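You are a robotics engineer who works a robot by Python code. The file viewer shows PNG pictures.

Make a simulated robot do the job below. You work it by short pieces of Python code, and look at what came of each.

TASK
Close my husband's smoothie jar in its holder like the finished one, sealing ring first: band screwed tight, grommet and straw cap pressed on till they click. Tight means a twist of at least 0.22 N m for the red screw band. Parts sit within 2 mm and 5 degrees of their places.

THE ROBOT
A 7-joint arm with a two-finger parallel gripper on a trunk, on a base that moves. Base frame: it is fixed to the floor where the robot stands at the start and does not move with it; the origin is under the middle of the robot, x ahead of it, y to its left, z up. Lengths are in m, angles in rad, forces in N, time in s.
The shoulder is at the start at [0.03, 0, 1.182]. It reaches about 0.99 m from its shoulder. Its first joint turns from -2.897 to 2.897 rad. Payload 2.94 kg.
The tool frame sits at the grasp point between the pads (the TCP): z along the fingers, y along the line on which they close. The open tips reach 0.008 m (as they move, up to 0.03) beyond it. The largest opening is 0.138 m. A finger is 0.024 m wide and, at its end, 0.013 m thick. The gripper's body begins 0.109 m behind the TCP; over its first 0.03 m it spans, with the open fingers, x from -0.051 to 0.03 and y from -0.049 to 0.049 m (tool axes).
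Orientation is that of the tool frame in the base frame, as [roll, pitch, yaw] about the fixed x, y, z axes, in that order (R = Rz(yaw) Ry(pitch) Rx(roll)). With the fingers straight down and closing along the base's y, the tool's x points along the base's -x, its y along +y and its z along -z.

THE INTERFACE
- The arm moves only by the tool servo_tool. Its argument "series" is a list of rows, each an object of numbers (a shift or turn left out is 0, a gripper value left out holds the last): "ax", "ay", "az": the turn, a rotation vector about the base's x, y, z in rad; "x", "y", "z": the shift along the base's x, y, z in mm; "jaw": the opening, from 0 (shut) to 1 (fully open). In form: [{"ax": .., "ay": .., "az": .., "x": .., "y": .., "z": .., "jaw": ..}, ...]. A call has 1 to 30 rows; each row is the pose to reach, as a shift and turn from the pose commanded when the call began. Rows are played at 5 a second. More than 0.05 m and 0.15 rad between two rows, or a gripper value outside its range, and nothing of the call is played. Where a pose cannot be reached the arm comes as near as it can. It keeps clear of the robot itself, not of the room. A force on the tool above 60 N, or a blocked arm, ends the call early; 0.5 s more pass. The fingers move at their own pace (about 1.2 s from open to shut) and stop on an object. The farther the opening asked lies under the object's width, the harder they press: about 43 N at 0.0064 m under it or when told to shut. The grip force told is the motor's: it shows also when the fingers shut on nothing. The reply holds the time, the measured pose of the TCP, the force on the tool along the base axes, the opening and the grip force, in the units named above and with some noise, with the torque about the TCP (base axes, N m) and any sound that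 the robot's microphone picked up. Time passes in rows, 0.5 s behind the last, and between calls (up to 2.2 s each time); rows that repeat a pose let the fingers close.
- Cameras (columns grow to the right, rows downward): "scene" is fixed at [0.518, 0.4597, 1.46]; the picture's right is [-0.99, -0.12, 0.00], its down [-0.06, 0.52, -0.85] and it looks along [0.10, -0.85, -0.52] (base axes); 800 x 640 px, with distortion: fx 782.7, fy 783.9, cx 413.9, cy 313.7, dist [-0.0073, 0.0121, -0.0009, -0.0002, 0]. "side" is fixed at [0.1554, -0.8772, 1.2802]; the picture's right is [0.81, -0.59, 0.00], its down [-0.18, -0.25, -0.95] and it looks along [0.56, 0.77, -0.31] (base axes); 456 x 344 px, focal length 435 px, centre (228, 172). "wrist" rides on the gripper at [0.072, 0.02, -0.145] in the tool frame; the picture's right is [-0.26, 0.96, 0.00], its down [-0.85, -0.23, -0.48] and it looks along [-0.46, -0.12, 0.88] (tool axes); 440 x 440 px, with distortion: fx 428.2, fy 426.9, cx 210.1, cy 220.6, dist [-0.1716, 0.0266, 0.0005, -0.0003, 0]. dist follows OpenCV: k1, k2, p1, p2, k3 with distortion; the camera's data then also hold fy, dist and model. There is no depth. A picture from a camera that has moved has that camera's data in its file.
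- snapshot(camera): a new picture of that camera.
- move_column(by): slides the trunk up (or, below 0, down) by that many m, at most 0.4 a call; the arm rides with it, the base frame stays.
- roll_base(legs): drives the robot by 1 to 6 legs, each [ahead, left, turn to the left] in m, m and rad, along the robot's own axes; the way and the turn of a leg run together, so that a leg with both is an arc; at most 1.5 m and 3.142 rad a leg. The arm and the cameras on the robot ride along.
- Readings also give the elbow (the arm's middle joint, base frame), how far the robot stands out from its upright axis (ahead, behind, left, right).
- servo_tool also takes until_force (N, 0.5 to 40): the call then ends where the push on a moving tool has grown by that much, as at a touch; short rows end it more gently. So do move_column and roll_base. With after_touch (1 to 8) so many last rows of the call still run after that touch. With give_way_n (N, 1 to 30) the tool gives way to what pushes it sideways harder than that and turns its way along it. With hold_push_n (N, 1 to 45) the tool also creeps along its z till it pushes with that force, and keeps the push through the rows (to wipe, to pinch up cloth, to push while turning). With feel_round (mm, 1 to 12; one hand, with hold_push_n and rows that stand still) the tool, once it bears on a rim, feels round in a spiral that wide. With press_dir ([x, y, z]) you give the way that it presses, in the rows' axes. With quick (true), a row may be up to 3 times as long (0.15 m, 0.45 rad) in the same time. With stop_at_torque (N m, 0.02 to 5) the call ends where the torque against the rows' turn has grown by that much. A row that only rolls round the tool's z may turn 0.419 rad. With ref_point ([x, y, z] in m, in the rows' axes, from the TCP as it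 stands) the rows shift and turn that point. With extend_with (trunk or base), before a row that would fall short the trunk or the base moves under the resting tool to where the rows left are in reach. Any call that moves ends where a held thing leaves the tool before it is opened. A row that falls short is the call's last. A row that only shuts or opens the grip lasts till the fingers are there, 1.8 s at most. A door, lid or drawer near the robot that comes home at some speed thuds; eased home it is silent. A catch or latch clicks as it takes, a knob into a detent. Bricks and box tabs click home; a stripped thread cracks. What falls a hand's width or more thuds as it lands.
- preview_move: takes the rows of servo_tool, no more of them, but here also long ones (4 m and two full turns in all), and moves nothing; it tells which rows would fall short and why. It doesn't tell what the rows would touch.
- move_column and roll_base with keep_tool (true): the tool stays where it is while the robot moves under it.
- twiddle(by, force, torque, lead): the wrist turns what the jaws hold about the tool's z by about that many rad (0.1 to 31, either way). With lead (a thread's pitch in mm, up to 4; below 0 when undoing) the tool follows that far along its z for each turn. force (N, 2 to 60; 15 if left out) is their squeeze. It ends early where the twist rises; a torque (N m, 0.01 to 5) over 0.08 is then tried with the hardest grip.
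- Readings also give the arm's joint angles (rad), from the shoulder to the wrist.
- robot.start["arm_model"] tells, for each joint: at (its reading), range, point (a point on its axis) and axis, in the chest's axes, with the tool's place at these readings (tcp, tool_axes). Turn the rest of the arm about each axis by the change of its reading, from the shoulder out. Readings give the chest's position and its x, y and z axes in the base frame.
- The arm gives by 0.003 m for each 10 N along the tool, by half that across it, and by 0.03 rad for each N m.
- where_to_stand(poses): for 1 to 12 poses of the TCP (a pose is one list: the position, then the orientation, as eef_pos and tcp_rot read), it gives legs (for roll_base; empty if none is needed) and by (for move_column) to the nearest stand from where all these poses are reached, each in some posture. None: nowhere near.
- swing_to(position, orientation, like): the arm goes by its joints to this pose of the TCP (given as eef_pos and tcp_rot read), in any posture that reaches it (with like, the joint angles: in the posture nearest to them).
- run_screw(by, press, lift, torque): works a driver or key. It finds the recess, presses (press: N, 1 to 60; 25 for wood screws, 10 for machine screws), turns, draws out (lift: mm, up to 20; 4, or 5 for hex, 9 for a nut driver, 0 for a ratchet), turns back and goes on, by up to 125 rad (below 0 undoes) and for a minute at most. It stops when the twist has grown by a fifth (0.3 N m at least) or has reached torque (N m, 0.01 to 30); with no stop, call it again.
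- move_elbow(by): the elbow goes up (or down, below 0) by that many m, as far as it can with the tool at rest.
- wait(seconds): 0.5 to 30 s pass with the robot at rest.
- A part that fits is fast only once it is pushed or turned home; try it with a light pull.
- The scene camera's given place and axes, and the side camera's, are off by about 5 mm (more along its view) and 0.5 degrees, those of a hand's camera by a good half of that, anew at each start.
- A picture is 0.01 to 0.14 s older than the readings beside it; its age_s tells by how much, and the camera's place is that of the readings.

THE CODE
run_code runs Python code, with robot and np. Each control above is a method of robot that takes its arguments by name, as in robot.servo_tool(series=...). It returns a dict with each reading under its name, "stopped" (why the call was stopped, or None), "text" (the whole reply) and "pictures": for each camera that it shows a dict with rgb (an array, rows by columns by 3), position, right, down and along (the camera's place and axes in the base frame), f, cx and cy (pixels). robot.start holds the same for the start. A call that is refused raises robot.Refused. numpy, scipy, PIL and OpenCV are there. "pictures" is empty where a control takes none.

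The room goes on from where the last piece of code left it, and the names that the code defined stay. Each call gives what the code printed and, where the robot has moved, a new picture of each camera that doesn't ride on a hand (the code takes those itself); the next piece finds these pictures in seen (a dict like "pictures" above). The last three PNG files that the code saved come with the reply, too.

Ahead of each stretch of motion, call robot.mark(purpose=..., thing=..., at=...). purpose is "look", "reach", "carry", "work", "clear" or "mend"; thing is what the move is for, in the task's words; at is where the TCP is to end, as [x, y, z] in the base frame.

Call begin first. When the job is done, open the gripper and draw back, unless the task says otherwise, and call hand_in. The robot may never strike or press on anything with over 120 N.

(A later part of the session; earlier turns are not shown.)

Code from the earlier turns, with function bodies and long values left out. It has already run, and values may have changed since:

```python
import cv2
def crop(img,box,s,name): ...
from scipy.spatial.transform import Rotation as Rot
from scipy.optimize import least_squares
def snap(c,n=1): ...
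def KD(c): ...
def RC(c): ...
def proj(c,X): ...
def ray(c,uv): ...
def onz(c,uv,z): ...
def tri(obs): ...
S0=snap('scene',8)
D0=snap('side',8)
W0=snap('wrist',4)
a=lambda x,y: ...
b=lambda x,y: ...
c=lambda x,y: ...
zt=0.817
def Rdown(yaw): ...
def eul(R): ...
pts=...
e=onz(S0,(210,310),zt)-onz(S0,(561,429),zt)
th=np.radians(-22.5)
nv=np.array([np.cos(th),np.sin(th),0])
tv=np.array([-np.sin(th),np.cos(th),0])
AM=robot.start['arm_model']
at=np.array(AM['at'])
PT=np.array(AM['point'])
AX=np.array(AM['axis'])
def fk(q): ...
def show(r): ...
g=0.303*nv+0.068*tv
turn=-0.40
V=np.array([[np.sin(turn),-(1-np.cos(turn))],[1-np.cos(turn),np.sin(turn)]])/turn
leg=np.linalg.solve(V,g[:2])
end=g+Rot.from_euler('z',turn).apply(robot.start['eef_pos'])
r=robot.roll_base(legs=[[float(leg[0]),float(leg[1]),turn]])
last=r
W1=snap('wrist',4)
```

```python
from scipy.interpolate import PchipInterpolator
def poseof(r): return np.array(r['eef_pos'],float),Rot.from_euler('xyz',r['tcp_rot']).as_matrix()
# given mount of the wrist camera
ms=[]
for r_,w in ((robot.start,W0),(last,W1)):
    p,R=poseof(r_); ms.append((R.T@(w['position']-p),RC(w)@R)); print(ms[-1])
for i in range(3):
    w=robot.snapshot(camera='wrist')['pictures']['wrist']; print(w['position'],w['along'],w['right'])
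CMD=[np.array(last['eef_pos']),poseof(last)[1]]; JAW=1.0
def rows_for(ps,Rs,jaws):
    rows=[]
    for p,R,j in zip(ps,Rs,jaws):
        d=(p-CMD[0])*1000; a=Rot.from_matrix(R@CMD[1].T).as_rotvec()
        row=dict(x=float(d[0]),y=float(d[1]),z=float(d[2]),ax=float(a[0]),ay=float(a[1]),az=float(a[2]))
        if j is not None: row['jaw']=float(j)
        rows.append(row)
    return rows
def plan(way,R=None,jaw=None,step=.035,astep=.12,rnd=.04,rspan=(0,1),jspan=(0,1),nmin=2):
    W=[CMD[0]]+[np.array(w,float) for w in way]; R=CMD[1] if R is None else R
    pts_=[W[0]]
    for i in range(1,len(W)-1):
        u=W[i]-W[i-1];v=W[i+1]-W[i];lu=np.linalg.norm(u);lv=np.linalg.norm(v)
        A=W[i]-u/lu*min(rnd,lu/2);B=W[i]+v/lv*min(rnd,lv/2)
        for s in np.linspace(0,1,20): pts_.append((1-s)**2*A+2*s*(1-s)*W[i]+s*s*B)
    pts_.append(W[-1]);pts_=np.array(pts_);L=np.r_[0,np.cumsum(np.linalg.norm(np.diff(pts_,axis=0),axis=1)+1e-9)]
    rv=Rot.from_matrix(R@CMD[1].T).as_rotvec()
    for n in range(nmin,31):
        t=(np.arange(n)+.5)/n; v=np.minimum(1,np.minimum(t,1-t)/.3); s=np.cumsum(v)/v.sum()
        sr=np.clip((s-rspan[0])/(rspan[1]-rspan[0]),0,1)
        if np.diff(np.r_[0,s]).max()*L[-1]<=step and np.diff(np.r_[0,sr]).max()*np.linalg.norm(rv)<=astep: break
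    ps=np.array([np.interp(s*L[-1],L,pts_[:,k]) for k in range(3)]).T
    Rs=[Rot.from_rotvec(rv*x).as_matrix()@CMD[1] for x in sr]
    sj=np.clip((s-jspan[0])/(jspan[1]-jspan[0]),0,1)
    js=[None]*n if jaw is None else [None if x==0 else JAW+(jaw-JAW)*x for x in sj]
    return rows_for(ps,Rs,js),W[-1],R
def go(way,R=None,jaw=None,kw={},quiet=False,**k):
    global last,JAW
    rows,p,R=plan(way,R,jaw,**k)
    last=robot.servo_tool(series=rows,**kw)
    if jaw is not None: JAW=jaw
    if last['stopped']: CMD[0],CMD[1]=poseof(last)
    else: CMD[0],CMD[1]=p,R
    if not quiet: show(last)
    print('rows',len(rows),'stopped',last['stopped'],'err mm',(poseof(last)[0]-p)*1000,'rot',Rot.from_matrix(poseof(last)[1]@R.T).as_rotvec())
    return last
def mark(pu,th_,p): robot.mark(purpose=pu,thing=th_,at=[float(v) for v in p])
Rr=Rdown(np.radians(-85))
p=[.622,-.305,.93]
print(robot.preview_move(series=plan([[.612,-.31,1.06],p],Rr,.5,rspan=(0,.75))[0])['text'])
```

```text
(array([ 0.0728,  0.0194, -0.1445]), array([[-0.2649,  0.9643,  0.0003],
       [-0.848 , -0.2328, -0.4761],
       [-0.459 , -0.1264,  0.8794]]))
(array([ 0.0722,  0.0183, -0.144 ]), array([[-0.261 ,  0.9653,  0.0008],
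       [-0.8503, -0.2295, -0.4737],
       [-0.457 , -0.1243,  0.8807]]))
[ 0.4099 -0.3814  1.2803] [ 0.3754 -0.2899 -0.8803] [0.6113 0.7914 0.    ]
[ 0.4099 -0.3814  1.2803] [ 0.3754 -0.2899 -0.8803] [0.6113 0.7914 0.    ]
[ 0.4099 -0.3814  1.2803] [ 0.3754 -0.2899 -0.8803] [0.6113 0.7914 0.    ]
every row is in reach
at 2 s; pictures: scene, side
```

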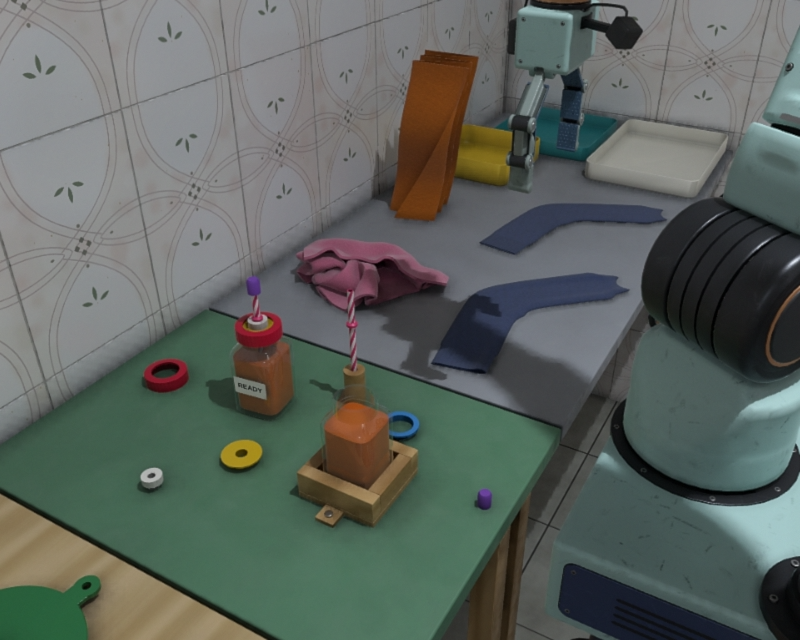

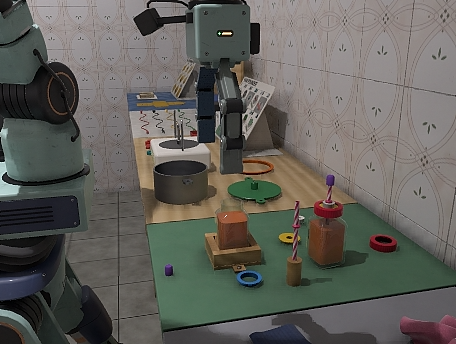

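```python
MS=list(ms)
def mount():
    t=np.mean([m[0] for m in MS],0); M=np.mean([m[1] for m in MS],0); u,s,vt=np.linalg.svd(M); return t,u@vt
def toolpose(w):
    t,M=mount(); R=RC(w).T@M; return w['position']-R@t,R
def wsnap(n=4,name='a.png',add=True):
    w=snap('wrist',n)
    if add:
        p,R=poseof(last); MS.append((R.T@(w['position']-p),RC(w)@R))
    if name: crop(w['rgb'],(0,0,440,440),2,name)
    p,R=toolpose(w); print('tool',p,'z',R[:,2],'vs cmd mm',(p-CMD[0])*1000)
    return w
CMD[0],CMD[1]=toolpose(W1)
p=[.622,-.304,.94]
mark('reach','sealing ring',p)
go([[.612,-.31,1.07],p],Rr,.5,rspan=(0,.7),jspan=(0,.6))
W2=wsnap(); S2=snap('scene',6); D2=snap('side',6)
```

```text
time: 6.5
eef_pos: [0.6216, -0.3043, 0.9387]
tcp_rot: [-3.137, -0.002, 1.659]
force: [-0.2, -0.7, -0.4]
moment: [0.01, -0.02, -0.01]
width: 0.0689
grasp_force: 0.0
joint angles: [-2.063, -0.583, -2.246, 2.236, -0.763, 0.67, 1.461]
elbow: [0.3865, -0.2761, 1.4698]
joints allow a turn about the tool's z of: [1.745, -4.887]
trunk travel left (down, up): [-0.403, 0.051]
robot x, y, heading: [0.3121, -0.0542, -0.394]
stands out: [0.439, 0.283, 0.283, 0.283]
chest position: [0.3124, -0.0534, 1.1817]
chest axes: [[0.9238, -0.3828, -0.0001], [0.3828, 0.9238, -0.0001], [0.0001, 0.0, 1.0]]
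rows 19 stopped None err mm [-0.4 -0.3 -1.3] rot [0.0016 0.0048 0.0009]
tool [ 0.6223 -0.3046  0.9391] z [-0.004   0.0009 -1.    ] vs cmd mm [ 0.3461 -0.6328 -0.8586]
at 7 s; pictures: scene, side, a.png
```

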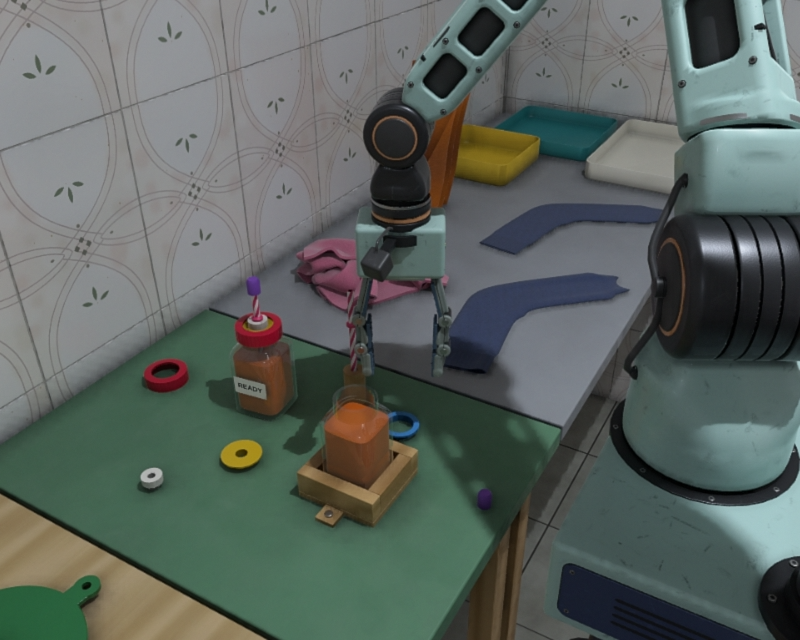

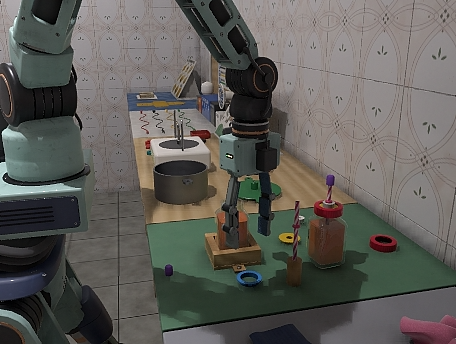

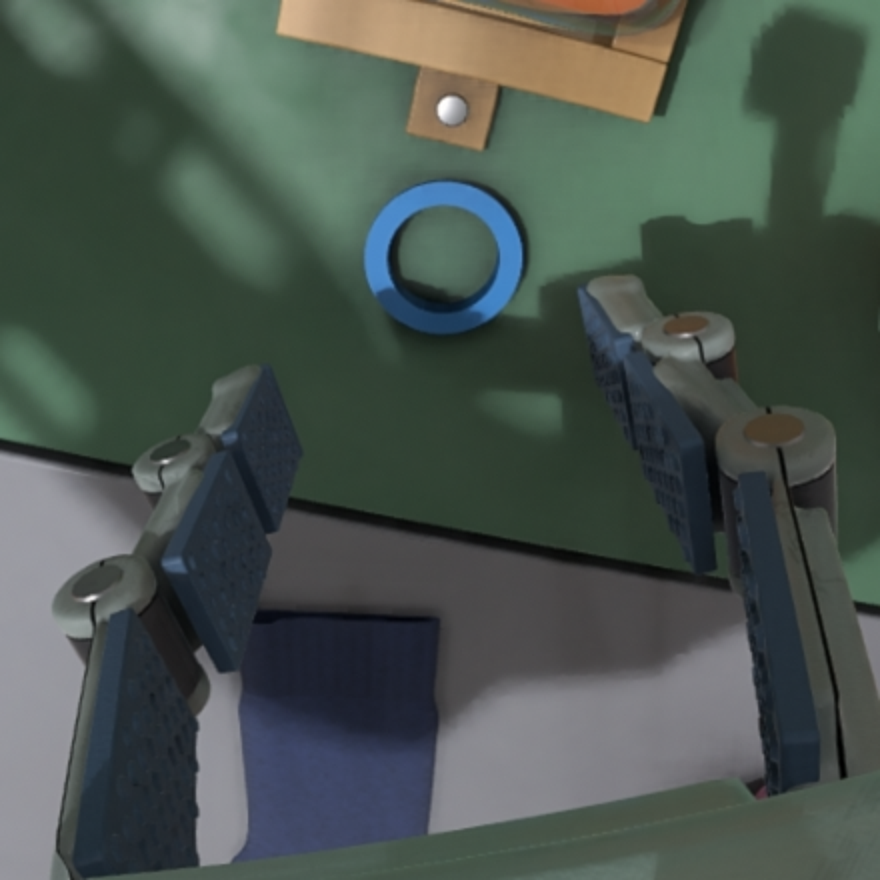

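```python
from scipy.ndimage import map_coordinates, gaussian_filter
from PIL import ImageDraw
h=lambda x,y:(x/2-.5,y/2-.5)
print('ring',tri([(W0,h(524,645)),(W1,h(771,255)),(W2,h(444,257))]))
print('screw',tri([(W0,h(588,642)),(W1,h(843,225)),(W2,h(452,109))]))
print('corner',tri([(W0,h(594,720)),(W2,h(277,33))]),tri([(W0,h(623,591)),(W2,h(652,122))]))
print('stand',tri([(W0,h(474,765)),(W1,h(768,425))]))
print(onz(W2,[h(364,257),h(524,257),h(444,181),h(444,335),h(389,257),h(499,257)],.826))
crop(S2['rgb'],(320,300,470,450),7,'a.png')
crop(W2['rgb'],(90,80,350,280),5,'b.png')
crop(W0['rgb'],(215,220,395,420),6,'c.png')
```

```text
ring (array([ 0.6284, -0.3035,  0.8263]), [array([-0.8,  0.5]), array([ 0. , -0.2]), array([-0.5, -1.9])])
screw (array([ 0.6381, -0.2598,  0.826 ]), [array([-1.3,  0.4]), array([ 0.4, -0.3]), array([-0.4, -2.3])])
corner (array([ 0.6092, -0.2483,  0.9242]), [array([14.3, -3. ]), array([10.7, 48.3])]) (array([ 0.7019, -0.2536,  0.73  ]), [array([-18.1,  14.2]), array([-24.3, -43.1])])
stand (array([ 0.6989, -0.3571,  0.8629]), [array([-0.1, -0.1]), array([0.2, 0. ])])
[[ 0.6041 -0.3005  0.826 ]
 [ 0.6528 -0.309   0.826 ]
 [ 0.6323 -0.2816  0.826 ]
 [ 0.6242 -0.3303  0.826 ]
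 [ 0.6117 -0.3019  0.826 ]
 [ 0.6452 -0.3077  0.826 ]]
at 7 s; pictures: a.png, b.png, c.png
```

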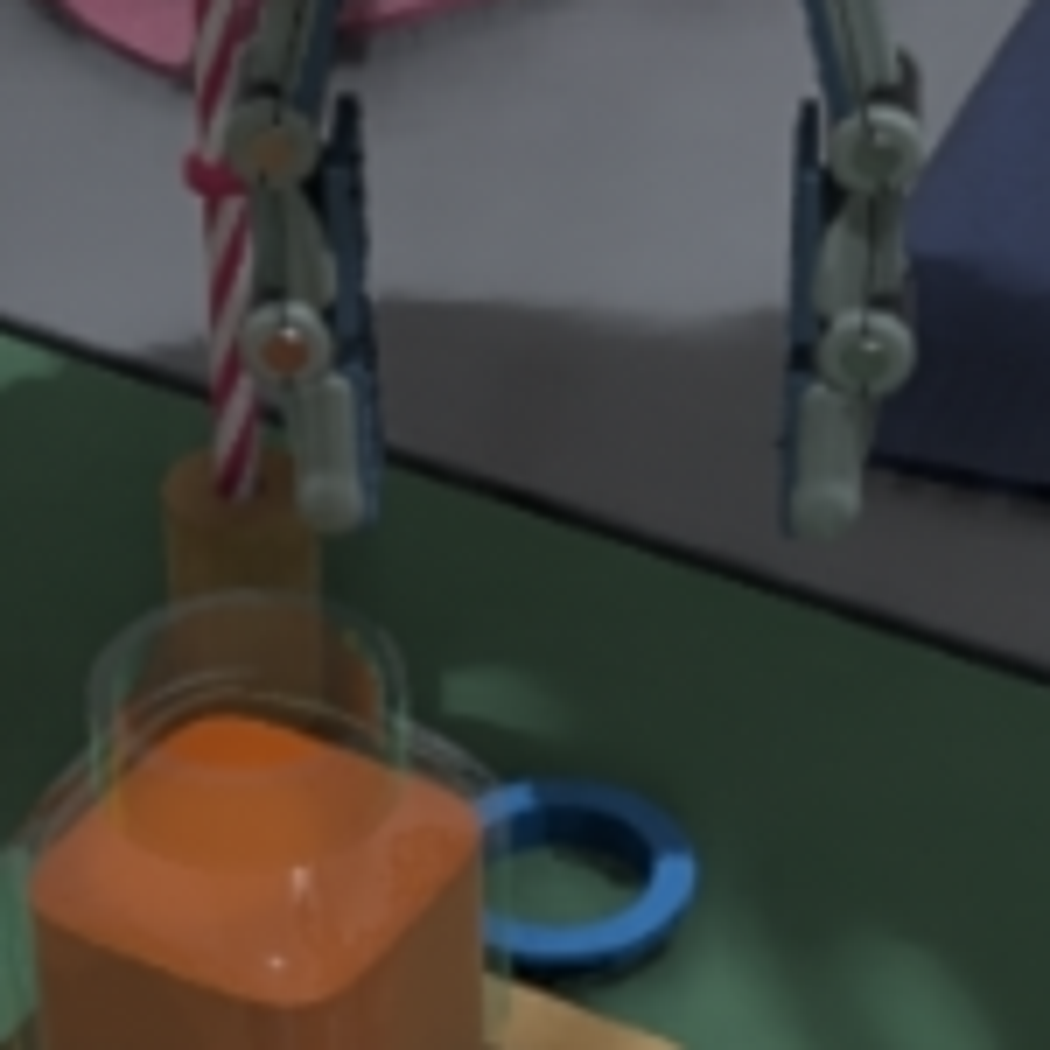

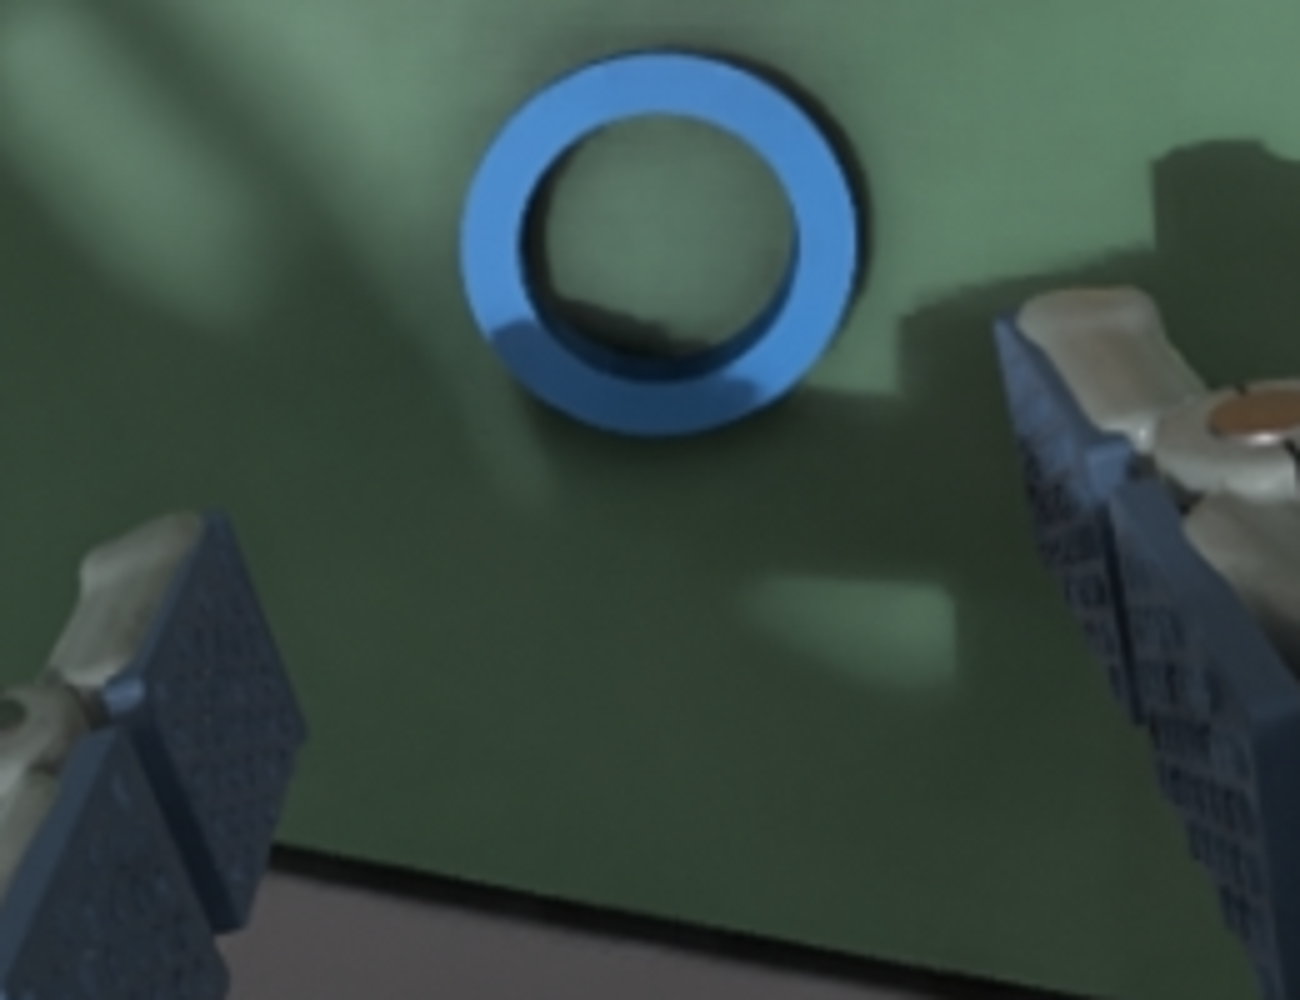

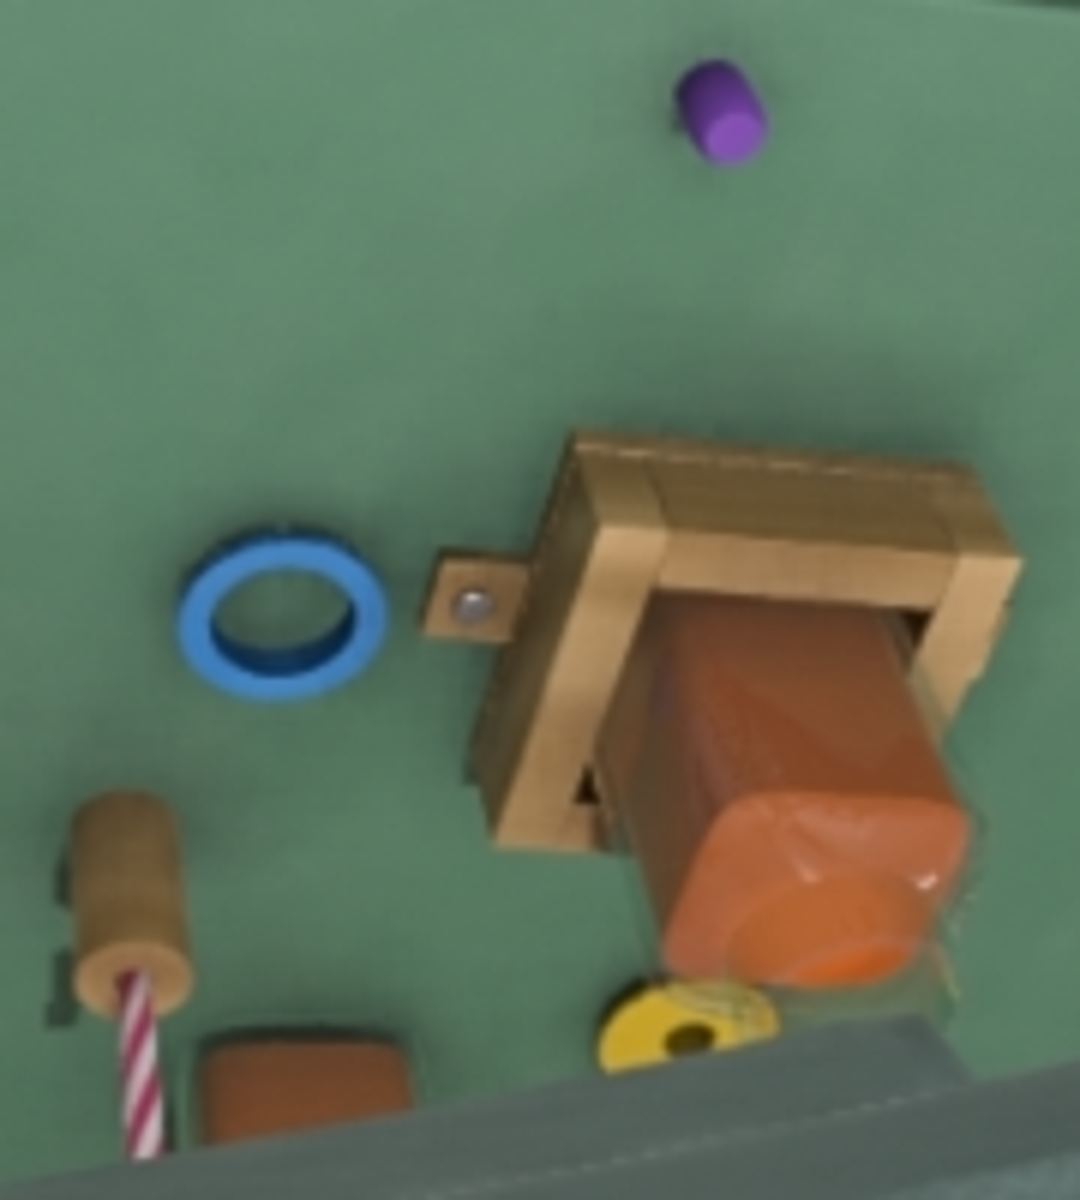

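```python
Z=lambda x0,y0,s:(lambda x,y:(x0+x/s-.5,y0+y/s-.5))
V={'S0':('scene',S0),'D0':('side',D0),'W0':('wrist',W0),'W1':('wrist',W1),'W2':('wrist',W2),'S2':('scene',S2),'D2':('side',D2)}
CAL={'scene':np.zeros(6),'side':np.zeros(6),'wrist':np.zeros(6)}
def corr(c,kind,cal=None):
    x=(cal or CAL)[kind]; R0=RC(c); R=Rot.from_rotvec(x[3:]).as_matrix()@R0
    d=dict(c); d['position']=c['position']+R0.T@x[:3]; d['right'],d['down'],d['along']=R; return d
def cam(v,cal=None): return corr(V[v][1],V[v][0],cal)
w0=Z(215,220,6); d10=Z(200,190,10); s9=Z(310,360,9); w2=Z(90,80,5)
PO={'hA':[('S0',b(690,903)),('D0',d10(138,651)),('W0',w0(600,527)),('W2',h(277,33))],
'hB':[('W0',w0(495,845)),('W2',h(652,122)),('D0',d10(610,595))],
'hC':[('S0',b(463,1172)),('W0',w0(1022,560)),('D0',d10(50,437))],
'screw':[('W0',w0(473,605)),('W1',h(843,225)),('W2',h(452,109)),('D0',d10(393,773))],
'stand':[('S0',s9(398,88)),('D0',c(722,497)),('W0',w0(133,979)),('W1',h(768,425))],
'bead':[('S0',b(360,272)),('D0',c(731,331)),('W1',h(818,488))],
'strawtop':[('S0',b(352,100)),('D0',c(737,206)),('W1',h(860,545))],
'cap':[('S0',b(1025,1112)),('D0',c(93,526)),('W0',w0(732,137))],
'disc':[('S0',a(607,966)),('D0',c(697,386)),('W0',w0(690,1041))],
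'tc':[('S0',Z(420,400,4)(563,117)),('W0',Z(150,80,5)(275,590))],
'tb':[('S0',a(437,249)),('W1',h(667,768))],
'band':[('S0',a(229,551)),('D0',c(1166,397))],'grom':[('S0',a(157,1077)),('D0',c(752,289))],
'fcap':[('S0',a(665,95)),('D0',c(902,77))],'fband':[('S0',a(692,320)),('D0',c(892,225))],'fbead':[('S0',a(686,290)),('D0',c(894,209))]}
P3={k:tri([(cam(v),uv) for v,uv in o])[0] for k,o in PO.items()}
# circles: name -> [x,y,z,r1,r2..]; edge observations (view, name, index of radius, pixels)
CI={'ring':np.array([.6284,-.305,.826,.0247,.017])}; EO={}
TIP=[(.0689,[(1,-1,w2(220,511)),(-1,-1,w2(307,735)),(1,1,w2(995,320))]),(.138,[(1,-1,h(103,443)),(-1,-1,h(147,532)),(1,1,h(769,279)),(-1,1,h(776,386))])]
TP=np.array([.012,0,.027,.008]) # half width, gap offset, ext...
def circ(x,i,ang): return np.c_[x[0]+x[3+i]*np.cos(ang),x[1]+x[3+i]*np.sin(ang),np.full(len(ang),x[2])]
def edges(cm,x,i,n=48,w=3,thr=6,shift=(0,0),ang=None,fn=None):
    ang=np.linspace(0,2*np.pi,n,endpoint=False) if ang is None else np.radians(ang)
    uv=proj(cm,circ(x,i,ang))+shift; t=proj(cm,circ(x,i,ang+1e-3))+shift-uv; nn=np.c_[t[:,1],-t[:,0]]; nn/=np.linalg.norm(nn,axis=1)[:,None]
    im=cm['f32'] if fn is None else fn(cm['f32'])[...,None]; im=gaussian_filter(im,(.6,.6,0)); s=np.arange(-w-1,w+1.01,.1); out=[]
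    for p,q in zip(uv,nn):
        if not(3<p[0]<im.shape[1]-4 and 3<p[1]<im.shape[0]-4): continue
        pr=np.array([map_coordinates(im[...,k],[p[1]+s*q[1],p[0]+s*q[0]],order=1) for k in range(im.shape[2])])
        g=np.linalg.norm(pr[:,14:]-pr[:,:-14],axis=0); g=gaussian_filter(g,2); ss=s[7:-7]; j=g.argmax()
        if 2<j<len(g)-3 and g[j]>thr: out.append(p+ss[j]*q)
    return np.array(out)
def cres(cm,x,i,uv):
    X=np.atleast_2d(onz(cm,uv,x[2])); ang=np.arctan2(X[:,1]-x[1],X[:,0]-x[0]); p=proj(cm,circ(x,i,ang)); t=proj(cm,circ(x,i,ang+1e-3))-p
    nn=np.c_[t[:,1],-t[:,0]]; nn/=np.linalg.norm(nn,axis=1)[:,None]; return ((uv-p)*nn).sum(1)
def toolcam(cal=None):
    t,M=mount(); d=dict(W0); d['position']=t; d['right'],d['down'],d['along']=M; return corr(d,'wrist',cal)
def ba(verbose=True):
    global TP
    ks=list(CAL);pk=list(P3);ck=list(CI)
    x0=np.concatenate([CAL[k] for k in ks]+[P3[k] for k in pk]+[CI[k] for k in ck]+[TP])
    def un(x):
        i=0;cal={};p3={};ci={}
        for k in ks: cal[k]=x[i:i+6];i+=6
        for k in pk: p3[k]=x[i:i+3];i+=3
        for k in ck: ci[k]=x[i:i+len(CI[k])];i+=len(CI[k])
        return cal,p3,ci,x[i:]
    def f(x,rep=False):
        cal,p3,ci,tp=un(x); C={v:cam(v,cal) for v in V}; r=[]
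        for k in ks:
            s=.6 if k=='wrist' else 1; r.append(cal[k]/(s*np.array([.004,.004,.007,.006,.006,.006])))
        for k in pk:
            for v,uv in PO[k]:
                e=proj(C[v],p3[k])[0]-uv; r.append(e/.5)
                if rep and np.abs(e).max()>.8: print('  big',k,v,e)
        for (v,k,i),uv in EO.items():
            e=cres(C[v],ci[k],i,uv); r.append(e/.6)
            if rep: print('  ',v,k,i,len(e),'mean %.2f mad %.2f'%(np.median(e),np.median(np.abs(e))))
        tc=toolcam(cal)
        for j,(wd,o) in enumerate(TIP):
            for sx,sy,uv in o:
                e=proj(tc,[sx*tp[0],sy*(wd/2+tp[1]),tp[2+j]])[0]-uv; r.append(e/1.2)
                if rep: print('   tip',j,e)
        r.append([(tp[3]-.008)/.001,tp[1]/.0006])
        return np.concatenate(r)
    s=least_squares(f,x0,loss='soft_l1',f_scale=1.5,x_scale=1e-3,diff_step=None,max_nfev=25)
    cal,p3,ci,TP=un(s.x); CAL.update(cal);P3.update(p3);CI.update(ci)
    sd=un(np.sqrt(np.diag(np.linalg.pinv(s.jac.T@s.jac))))
    if verbose: f(s.x,True)
    for k in ks: print(k,CAL[k],'sd',sd[0][k])
    for k in pk: print(k,P3[k])
    for k in ck: print(k,CI[k],'sd',sd[2][k])
    print('tip',TP)
for v,uv in [('W0',h(524,645)),('W1',h(771,255)),('W2',h(444,258)),('S0',b(605,768)),('D0',d10(494,873))]:
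    cm=cam(v); sh=np.array(uv)-proj(cm,CI['ring'][:3])[0]
    for i in (0,1): EO[(v,'ring',i)]=edges(cm,CI['ring'],i,w=1.5,shift=sh,fn=lambda im:im[...,2]-im[...,0],thr=12)
ba()
```

```text
W0 ring 0 48 mean -0.23 mad 0.23
   W0 ring 1 48 mean 0.23 mad 0.23
   W1 ring 0 40 mean 0.02 mad 0.06
   W1 ring 1 39 mean 0.04 mad 0.09
   W2 ring 0 43 mean 0.14 mad 0.14
   W2 ring 1 42 mean -0.33 mad 0.33
   S0 ring 0 35 mean -0.22 mad 0.26
   S0 ring 1 45 mean 0.24 mad 0.24
   D0 ring 0 48 mean -0.26 mad 0.27
   D0 ring 1 35 mean 0.23 mad 0.23
   tip 0 [0.8789 0.614 ]
   tip 0 [0.3682 0.1722]
   tip 0 [-0.5212 -0.173 ]
   tip 1 [-0.457   0.2808]
   tip 1 [-0.2325  0.4192]
   tip 1 [-0.491  -0.6029]
   tip 1 [ 0.816  -0.7115]
scene [-0.002  -0.0038  0.0011  0.0031 -0.0014 -0.0011] sd [0.0027 0.0031 0.0022 0.003  0.0027 0.0028]
side [ 0.0005 -0.0014  0.0028  0.0016 -0.0028 -0.0021] sd [0.0027 0.0028 0.0021 0.0032 0.0031 0.0032]
wrist [-0.0025 -0.0005 -0.0018 -0.0029 -0.0009  0.0003] sd [0.0004 0.0006 0.0013 0.0011 0.0013 0.0009]
hA [ 0.5953 -0.2287  0.8521]
hB [ 0.6878 -0.2673  0.8523]
hC [ 0.6337 -0.137   0.8528]
screw [ 0.6363 -0.2592  0.8241]
stand [ 0.693  -0.3572  0.8671]
bead [ 0.6929 -0.3567  0.9368]
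strawtop [ 0.6925 -0.3569  0.9862]
cap [ 0.5151 -0.1859  0.836 ]
disc [ 0.8082 -0.2263  0.8279]
tc [ 0.4232 -0.3304  0.8148]
tb [ 0.9689 -0.561   0.8151]
band [ 0.9584 -0.3697  0.8353]
grom [ 0.8973 -0.1719  0.8333]
fcap [ 0.8057 -0.3338  1.0073]
fband [ 0.8061 -0.3339  0.9437]
fbead [ 0.8067 -0.3346  0.9517]
ring [ 0.6263 -0.3034  0.8269  0.0246  0.017 ] sd [0.0002 0.0004 0.0014 0.0001 0.0001]
tip [0.0116 0.     0.0279 0.0083]
at 7 s; pictures: none, as the robot has not moved
```

```python
def aim(p,w): # command that brings the true tool to p, given the error seen in picture w
    return np.array(p)-(toolpose(w)[0]-CMD[0])
p=aim([.6263,-.3034,.8512],W2)
mark('reach','sealing ring',p)
go([p],jaw=.44,step=.025)
W3=wsnap(); S3=snap('scene',6); D3=snap('side',6)
crop(S3['rgb'],(360,370,460,450),10,'b.png'); crop(D3['rgb'],(220,245,280,300),14,'c.png')
V['W3']=('wrist',W3)
for i in (0,1): EO[('W3','ring',i)]=edges(cam('W3'),CI['ring'],i,w=4,fn=lambda im:im[...,2]-im[...,0],thr=12)
ba(False)
```

```text
time: 8.0
eef_pos: [0.6267, -0.3026, 0.8538]
tcp_rot: [-3.141, -0.003, 1.655]
force: [-0.2, -0.3, 0.5]
moment: [-0.03, -0.01, 0.01]
width: 0.0609
grasp_force: 0.0
joint angles: [-2.128, -0.857, -2.323, 2.22, -1.204, 0.63, 1.819]
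elbow: [0.4138, -0.344, 1.4015]
joints allow a turn about the tool's z of: [1.222, -4.887]
trunk travel left (down, up): [-0.403, 0.051]
robot x, y, heading: [0.3121, -0.0541, -0.394]
stands out: [0.442, 0.283, 0.283, 0.305]
chest position: [0.3128, -0.0542, 1.1833]
chest axes: [[0.9238, -0.3828, 0.0], [0.3828, 0.9238, 0.0], [0.0, 0.0, 1.0]]
rows 5 stopped None err mm [0.7461 0.1672 1.7414] rot [ 0.0029  0.0008 -0.0031]
tool [ 0.6268 -0.303   0.8543] z [ 0.0001  0.0023 -1.    ] vs cmd mm [ 0.8089 -0.196   2.1931]
scene [-0.0019 -0.0044 -0.0005  0.0022 -0.0011 -0.0037] sd [0.0027 0.0031 0.0022 0.003  0.0027 0.0027]
side [ 0.     -0.0018  0.0027 -0.0007 -0.0029 -0.0009] sd [0.0027 0.0028 0.0022 0.0031 0.0031 0.0031]
wrist [-0.0032 -0.0012 -0.0034 -0.     -0.0041 -0.0017] sd [0.0003 0.0005 0.0011 0.0006 0.0008 0.0006]
hA [ 0.5958 -0.2279  0.8542]
hB [ 0.6878 -0.2664  0.855 ]
hC [ 0.6343 -0.1359  0.8552]
screw [ 0.6367 -0.2584  0.8266]
stand [ 0.6933 -0.3565  0.8695]
bead [ 0.6929 -0.3561  0.9391]
strawtop [ 0.6925 -0.3563  0.9885]
cap [ 0.5156 -0.185   0.8379]
disc [ 0.8085 -0.2254  0.8308]
tc [ 0.4236 -0.3295  0.8163]
tb [ 0.9688 -0.56    0.8188]
band [ 0.9584 -0.369   0.8385]
grom [ 0.8976 -0.1711  0.8364]
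fcap [ 0.8057 -0.3332  1.01  ]
fband [ 0.8061 -0.3333  0.9464]
fbead [ 0.8067 -0.3339  0.9543]
ring [ 0.6267 -0.3026  0.8292  0.0245  0.0171] sd [0.0002 0.0003 0.0012 0.     0.    ]
tip [0.0118 0.0005 0.0286 0.0083]
at 8 s; pictures: scene, side, a.png, b.png, c.png
```

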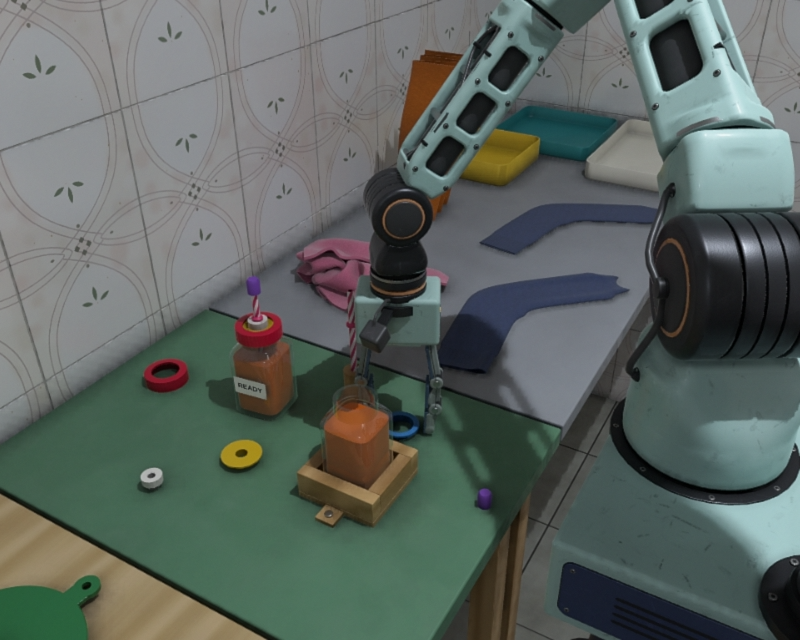

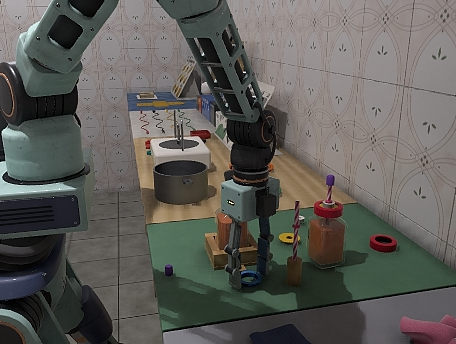

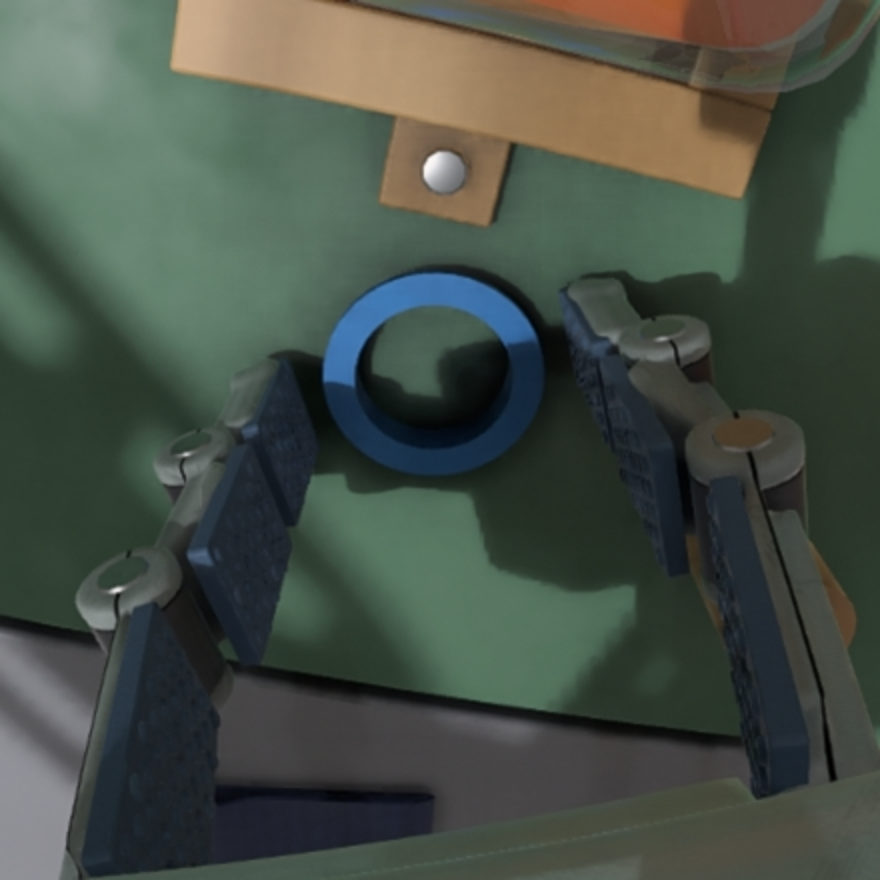

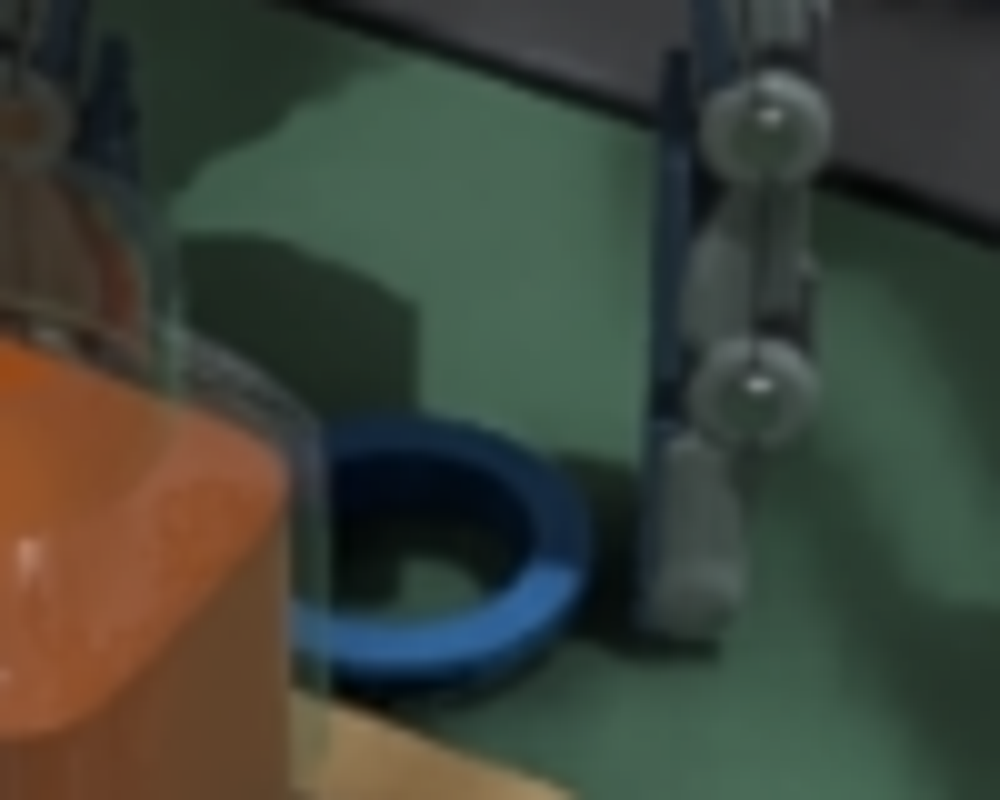

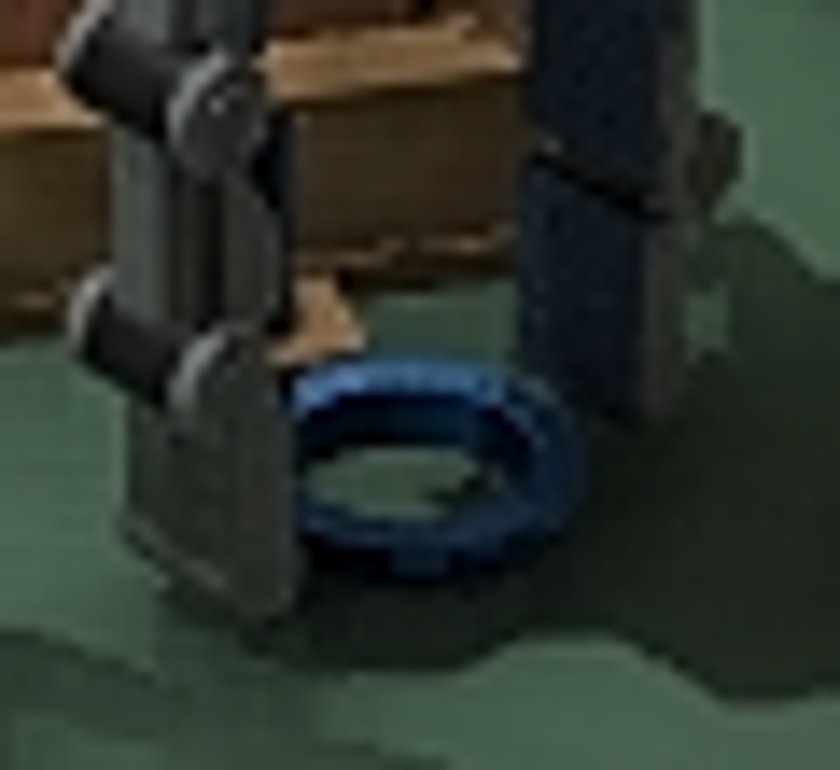

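```python
W3b=wsnap(name=None,add=False)
def zfit(cm,xy,uv):
    s=least_squares(lambda z:proj(cm,[xy[0],xy[1],z[0]])[0]-uv,[.9]); return s.x[0],s.fun
pt,Rt=toolpose(W3)
print(zfit(cam('S0'),pt+Rt@[.012,-.0305,.029],Z(360,370,10)(640,632)), zfit(cam('D0'),pt+Rt@[-.012,.0305,.029],Z(220,245,14)(643,425)))
print(np.abs(W3b['f32']-W3['f32']).mean())
V['W3']=('wrist',W3b)
for i in (0,1):
    e=edges(cam('W3'),CI['ring'],i,w=4,fn=lambda im:im[...,2]-im[...,0],thr=12); print(cv2.fitEllipse(e.astype(np.float32)),cv2.fitEllipse(EO[('W3','ring',i)].astype(np.float32))); EO[('W3','ring',i)]=e
ba()
```

```text
tool [ 0.6268 -0.303   0.8543] z [ 0.0001  0.0023 -1.    ] vs cmd mm [ 0.8089 -0.196   2.1931]
(np.float64(0.8246035038267491), array([0.0166, 0.0001])) (np.float64(0.826887181506013), array([-1.1857, -0.0346]))
2.6648162017906336
((216.288330078125, 186.52951049804688), (101.51062774658203, 110.82840728759766), 88.36735534667969) ((216.3040771484375, 186.51629638671875), (101.52631378173828, 110.81303405761719), 88.26878356933594)
((216.192626953125, 187.63890075683594), (71.06033325195312, 78.03742218017578), 85.64566802978516) ((216.20254516601562, 187.85687255859375), (71.51818084716797, 78.20852661132812), 85.34114837646484)
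   W0 ring 0 48 mean -0.30 mad 0.30
   W0 ring 1 48 mean 0.22 mad 0.22
   W1 ring 0 40 mean -0.08 mad 0.11
   W1 ring 1 39 mean 0.12 mad 0.16
   W2 ring 0 43 mean 0.10 mad 0.12
   W2 ring 1 42 mean -0.19 mad 0.20
   S0 ring 0 35 mean -0.28 mad 0.31
   S0 ring 1 45 mean 0.26 mad 0.26
   D0 ring 0 48 mean -0.31 mad 0.31
   D0 ring 1 35 mean 0.25 mad 0.25
   W3 ring 0 48 mean 0.10 mad 0.19
   W3 ring 1 24 mean -0.21 mad 0.21
   tip 0 [0.5441 0.6851]
   tip 0 [0.0948 0.1263]
   tip 0 [-0.4303 -0.4693]
   tip 1 [-0.1545  0.8502]
   tip 1 [0.1939 0.9287]
   tip 1 [-0.9924 -0.3852]
   tip 1 [ 0.2859 -0.5995]
scene [-0.0019 -0.0043 -0.0005  0.0022 -0.0011 -0.0037] sd [0.0027 0.0031 0.0022 0.003  0.0027 0.0027]
side [ 0.     -0.0018  0.0028 -0.0007 -0.0029 -0.0009] sd [0.0027 0.0028 0.0022 0.0031 0.0031 0.0031]
wrist [-0.0031 -0.0012 -0.0034  0.     -0.004  -0.0017] sd [0.0003 0.0005 0.0011 0.0006 0.0008 0.0006]
hA [ 0.5958 -0.2279  0.8542]
hB [ 0.6878 -0.2664  0.855 ]
hC [ 0.6343 -0.136   0.8552]
screw [ 0.6367 -0.2584  0.8266]
stand [ 0.6933 -0.3565  0.8695]
bead [ 0.6929 -0.3561  0.9391]
strawtop [ 0.6925 -0.3563  0.9885]
cap [ 0.5156 -0.185   0.8379]
disc [ 0.8085 -0.2254  0.8308]
tc [ 0.4236 -0.3295  0.8163]
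tb [ 0.9688 -0.56    0.8188]
band [ 0.9584 -0.369   0.8385]
grom [ 0.8976 -0.1711  0.8364]
fcap [ 0.8057 -0.3332  1.0099]
fband [ 0.8061 -0.3333  0.9464]
fbead [ 0.8067 -0.3339  0.9543]
ring [ 0.6267 -0.3026  0.8292  0.0245  0.0171] sd [0.0002 0.0003 0.0012 0.     0.    ]
tip [0.0118 0.0005 0.0286 0.0083]
at 8 s; pictures: none, as the robot has not moved
```

```python
def grip(w,n=1):
    global last,JAW
    JAW=w/.138; last=robot.servo_tool(series=[{'jaw':JAW}]*n); show(last); return last
grip(.045,2)
W4=wsnap()
bl=lambda im:im[...,2]-im[...,0]
def fitc(cm,x,idx,fn=None,free=(0,1,2),w=3,thr=10,it=3,ang=None,n=72):
    x=np.array(x,float); free=list(free)
    for k in range(it):
        E={i:edges(cm,x,i,n=n,w=w if k==0 else 1.5,fn=fn,thr=thr,ang=ang) for i in idx}
        def f(y):
            xx=x.copy();xx[free]=y; return np.concatenate([cres(cm,xx,i,e) for i,e in E.items() if len(e)>1])
        s=least_squares(f,x[free],loss='soft_l1',f_scale=.3,x_scale=1e-3); x[free]=s.x
    print('  fit',x,'n',len(s.fun),'mad %.2f'%np.median(np.abs(s.fun)))
    return x,E
def intool(w,X):
    p,R=toolpose(w); return R.T@(np.array(X[:3])-p)
x,E=fitc(corr(W4,'wrist'),CI['ring'],[0],bl); print(intool(W4,x))
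```

```text
time: 8.7
eef_pos: [0.6268, -0.3026, 0.8538]
tcp_rot: [-3.141, -0.003, 1.655]
force: [1.5, -0.3, 0.2]
mean force: [-0.35, 0.15, 0.31]
moment: [-0.03, 0.03, 0.01]
width: 0.0484
grasp_force: 16.5
joint angles: [-2.128, -0.857, -2.323, 2.22, -1.203, 0.63, 1.819]
elbow: [0.4138, -0.344, 1.4015]
joints allow a turn about the tool's z of: [1.222, -4.887]
trunk travel left (down, up): [-0.403, 0.051]
robot x, y, heading: [0.3121, -0.0542, -0.394]
stands out: [0.442, 0.283, 0.283, 0.304]
chest position: [0.3128, -0.0543, 1.1833]
chest axes: [[0.9238, -0.3828, 0.0], [0.3828, 0.9238, 0.0], [0.0, 0.0, 1.0]]
tool [ 0.6268 -0.3029  0.8541] z [ 0.0001  0.0025 -1.    ] vs cmd mm [ 0.8491 -0.1102  2.0132]
  fit [ 0.627  -0.3028  0.8297  0.0245  0.0171] n 58 mad 0.10
[-0.      0.0001  0.0244]
at 9 s; pictures: scene, side, a.png
```

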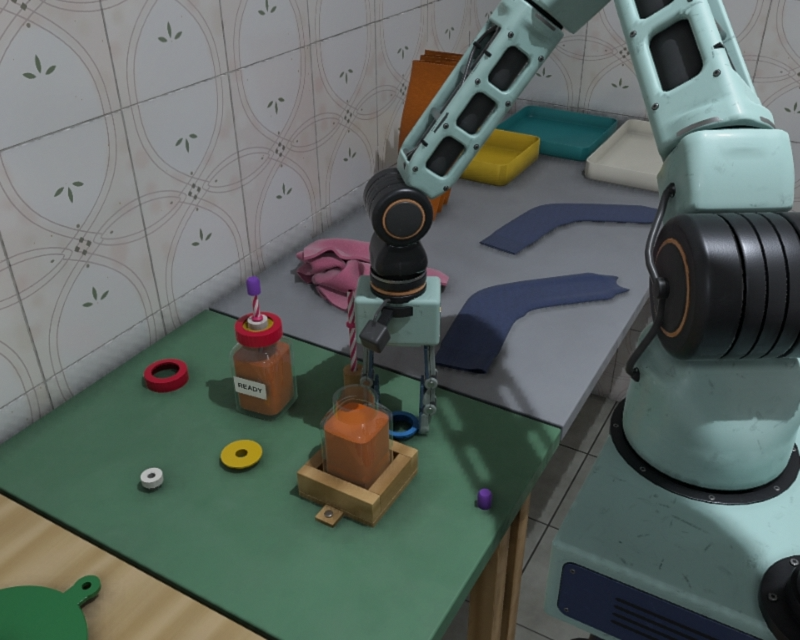

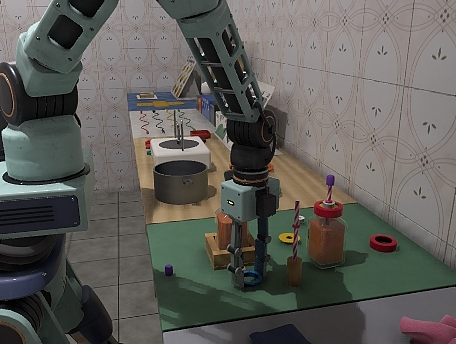

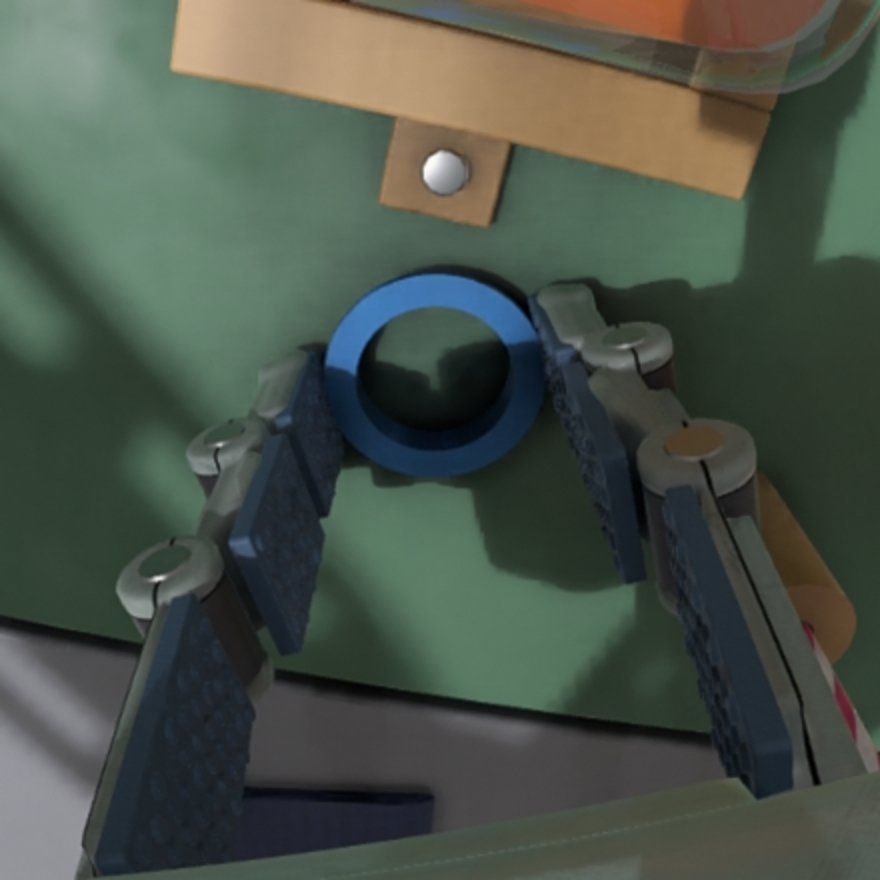

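```python
J,e=tri([(cam('S2'),Z(320,300,7)(249,690)),(cam('D0'),d10(320,122))]); print(J,e,(P3['hB']+P3['hC'])/2)
p=np.array([J[0]-.004,J[1]-.012,1.025])
mark('carry','sealing ring',p)
go([[CMD[0][0],CMD[0][1],1.02],p],rnd=.06,step=.03)
W5=wsnap(); S5=snap('scene',6); D5=snap('side',6)
crop(S5['rgb'],(300,300,410,450),7,'b.png'); crop(W5['rgb'],(130,50,310,250),5,'c.png')
pt,Rt=toolpose(W5)
x,E=fitc(corr(W5,'wrist'),np.r_[pt+Rt@[0,0,.0244],CI['ring'][3:]],[0],bl); print(intool(W5,x))
```

```text
[ 0.6605 -0.2012  0.9445] [array([-0., -0.]), array([-0.,  0.])] [ 0.661  -0.2012  0.8551]
time: 11.4
eef_pos: [0.6605, -0.2131, 1.0254]
tcp_rot: [-3.139, 0.003, 1.655]
force: [-0.2, 0.3, 0.6]
moment: [-0.01, -0.02, 0.0]
width: 0.0484
grasp_force: 15.9
joint angles: [-1.923, -0.55, -1.735, 2.241, -0.7, 0.932, 1.717]
elbow: [0.3644, -0.255, 1.4865]
joints allow a turn about the tool's z of: [1.745, -5.236]
trunk travel left (down, up): [-0.403, 0.051]
robot x, y, heading: [0.3121, -0.0542, -0.394]
stands out: [0.438, 0.283, 0.283, 0.283]
chest position: [0.3113, -0.053, 1.1817]
chest axes: [[0.9238, -0.3829, 0.0], [0.3829, 0.9238, -0.0001], [0.0, 0.0001, 1.0]]
rows 12 stopped None err mm [3.9776 0.1258 0.4   ] rot [-0.0032  0.0023 -0.0031]
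tool [ 0.6599 -0.2136  1.0258] z [-0.0013 -0.0024 -1.    ] vs cmd mm [ 3.4024 -0.3697  0.8469]
  fit [ 0.6601 -0.2131  1.0026  0.0245  0.0171] n 56 mad 0.33
[0.0005 0.0002 0.0233]
at 11 s; pictures: scene, side, a.png, b.png, c.png
```

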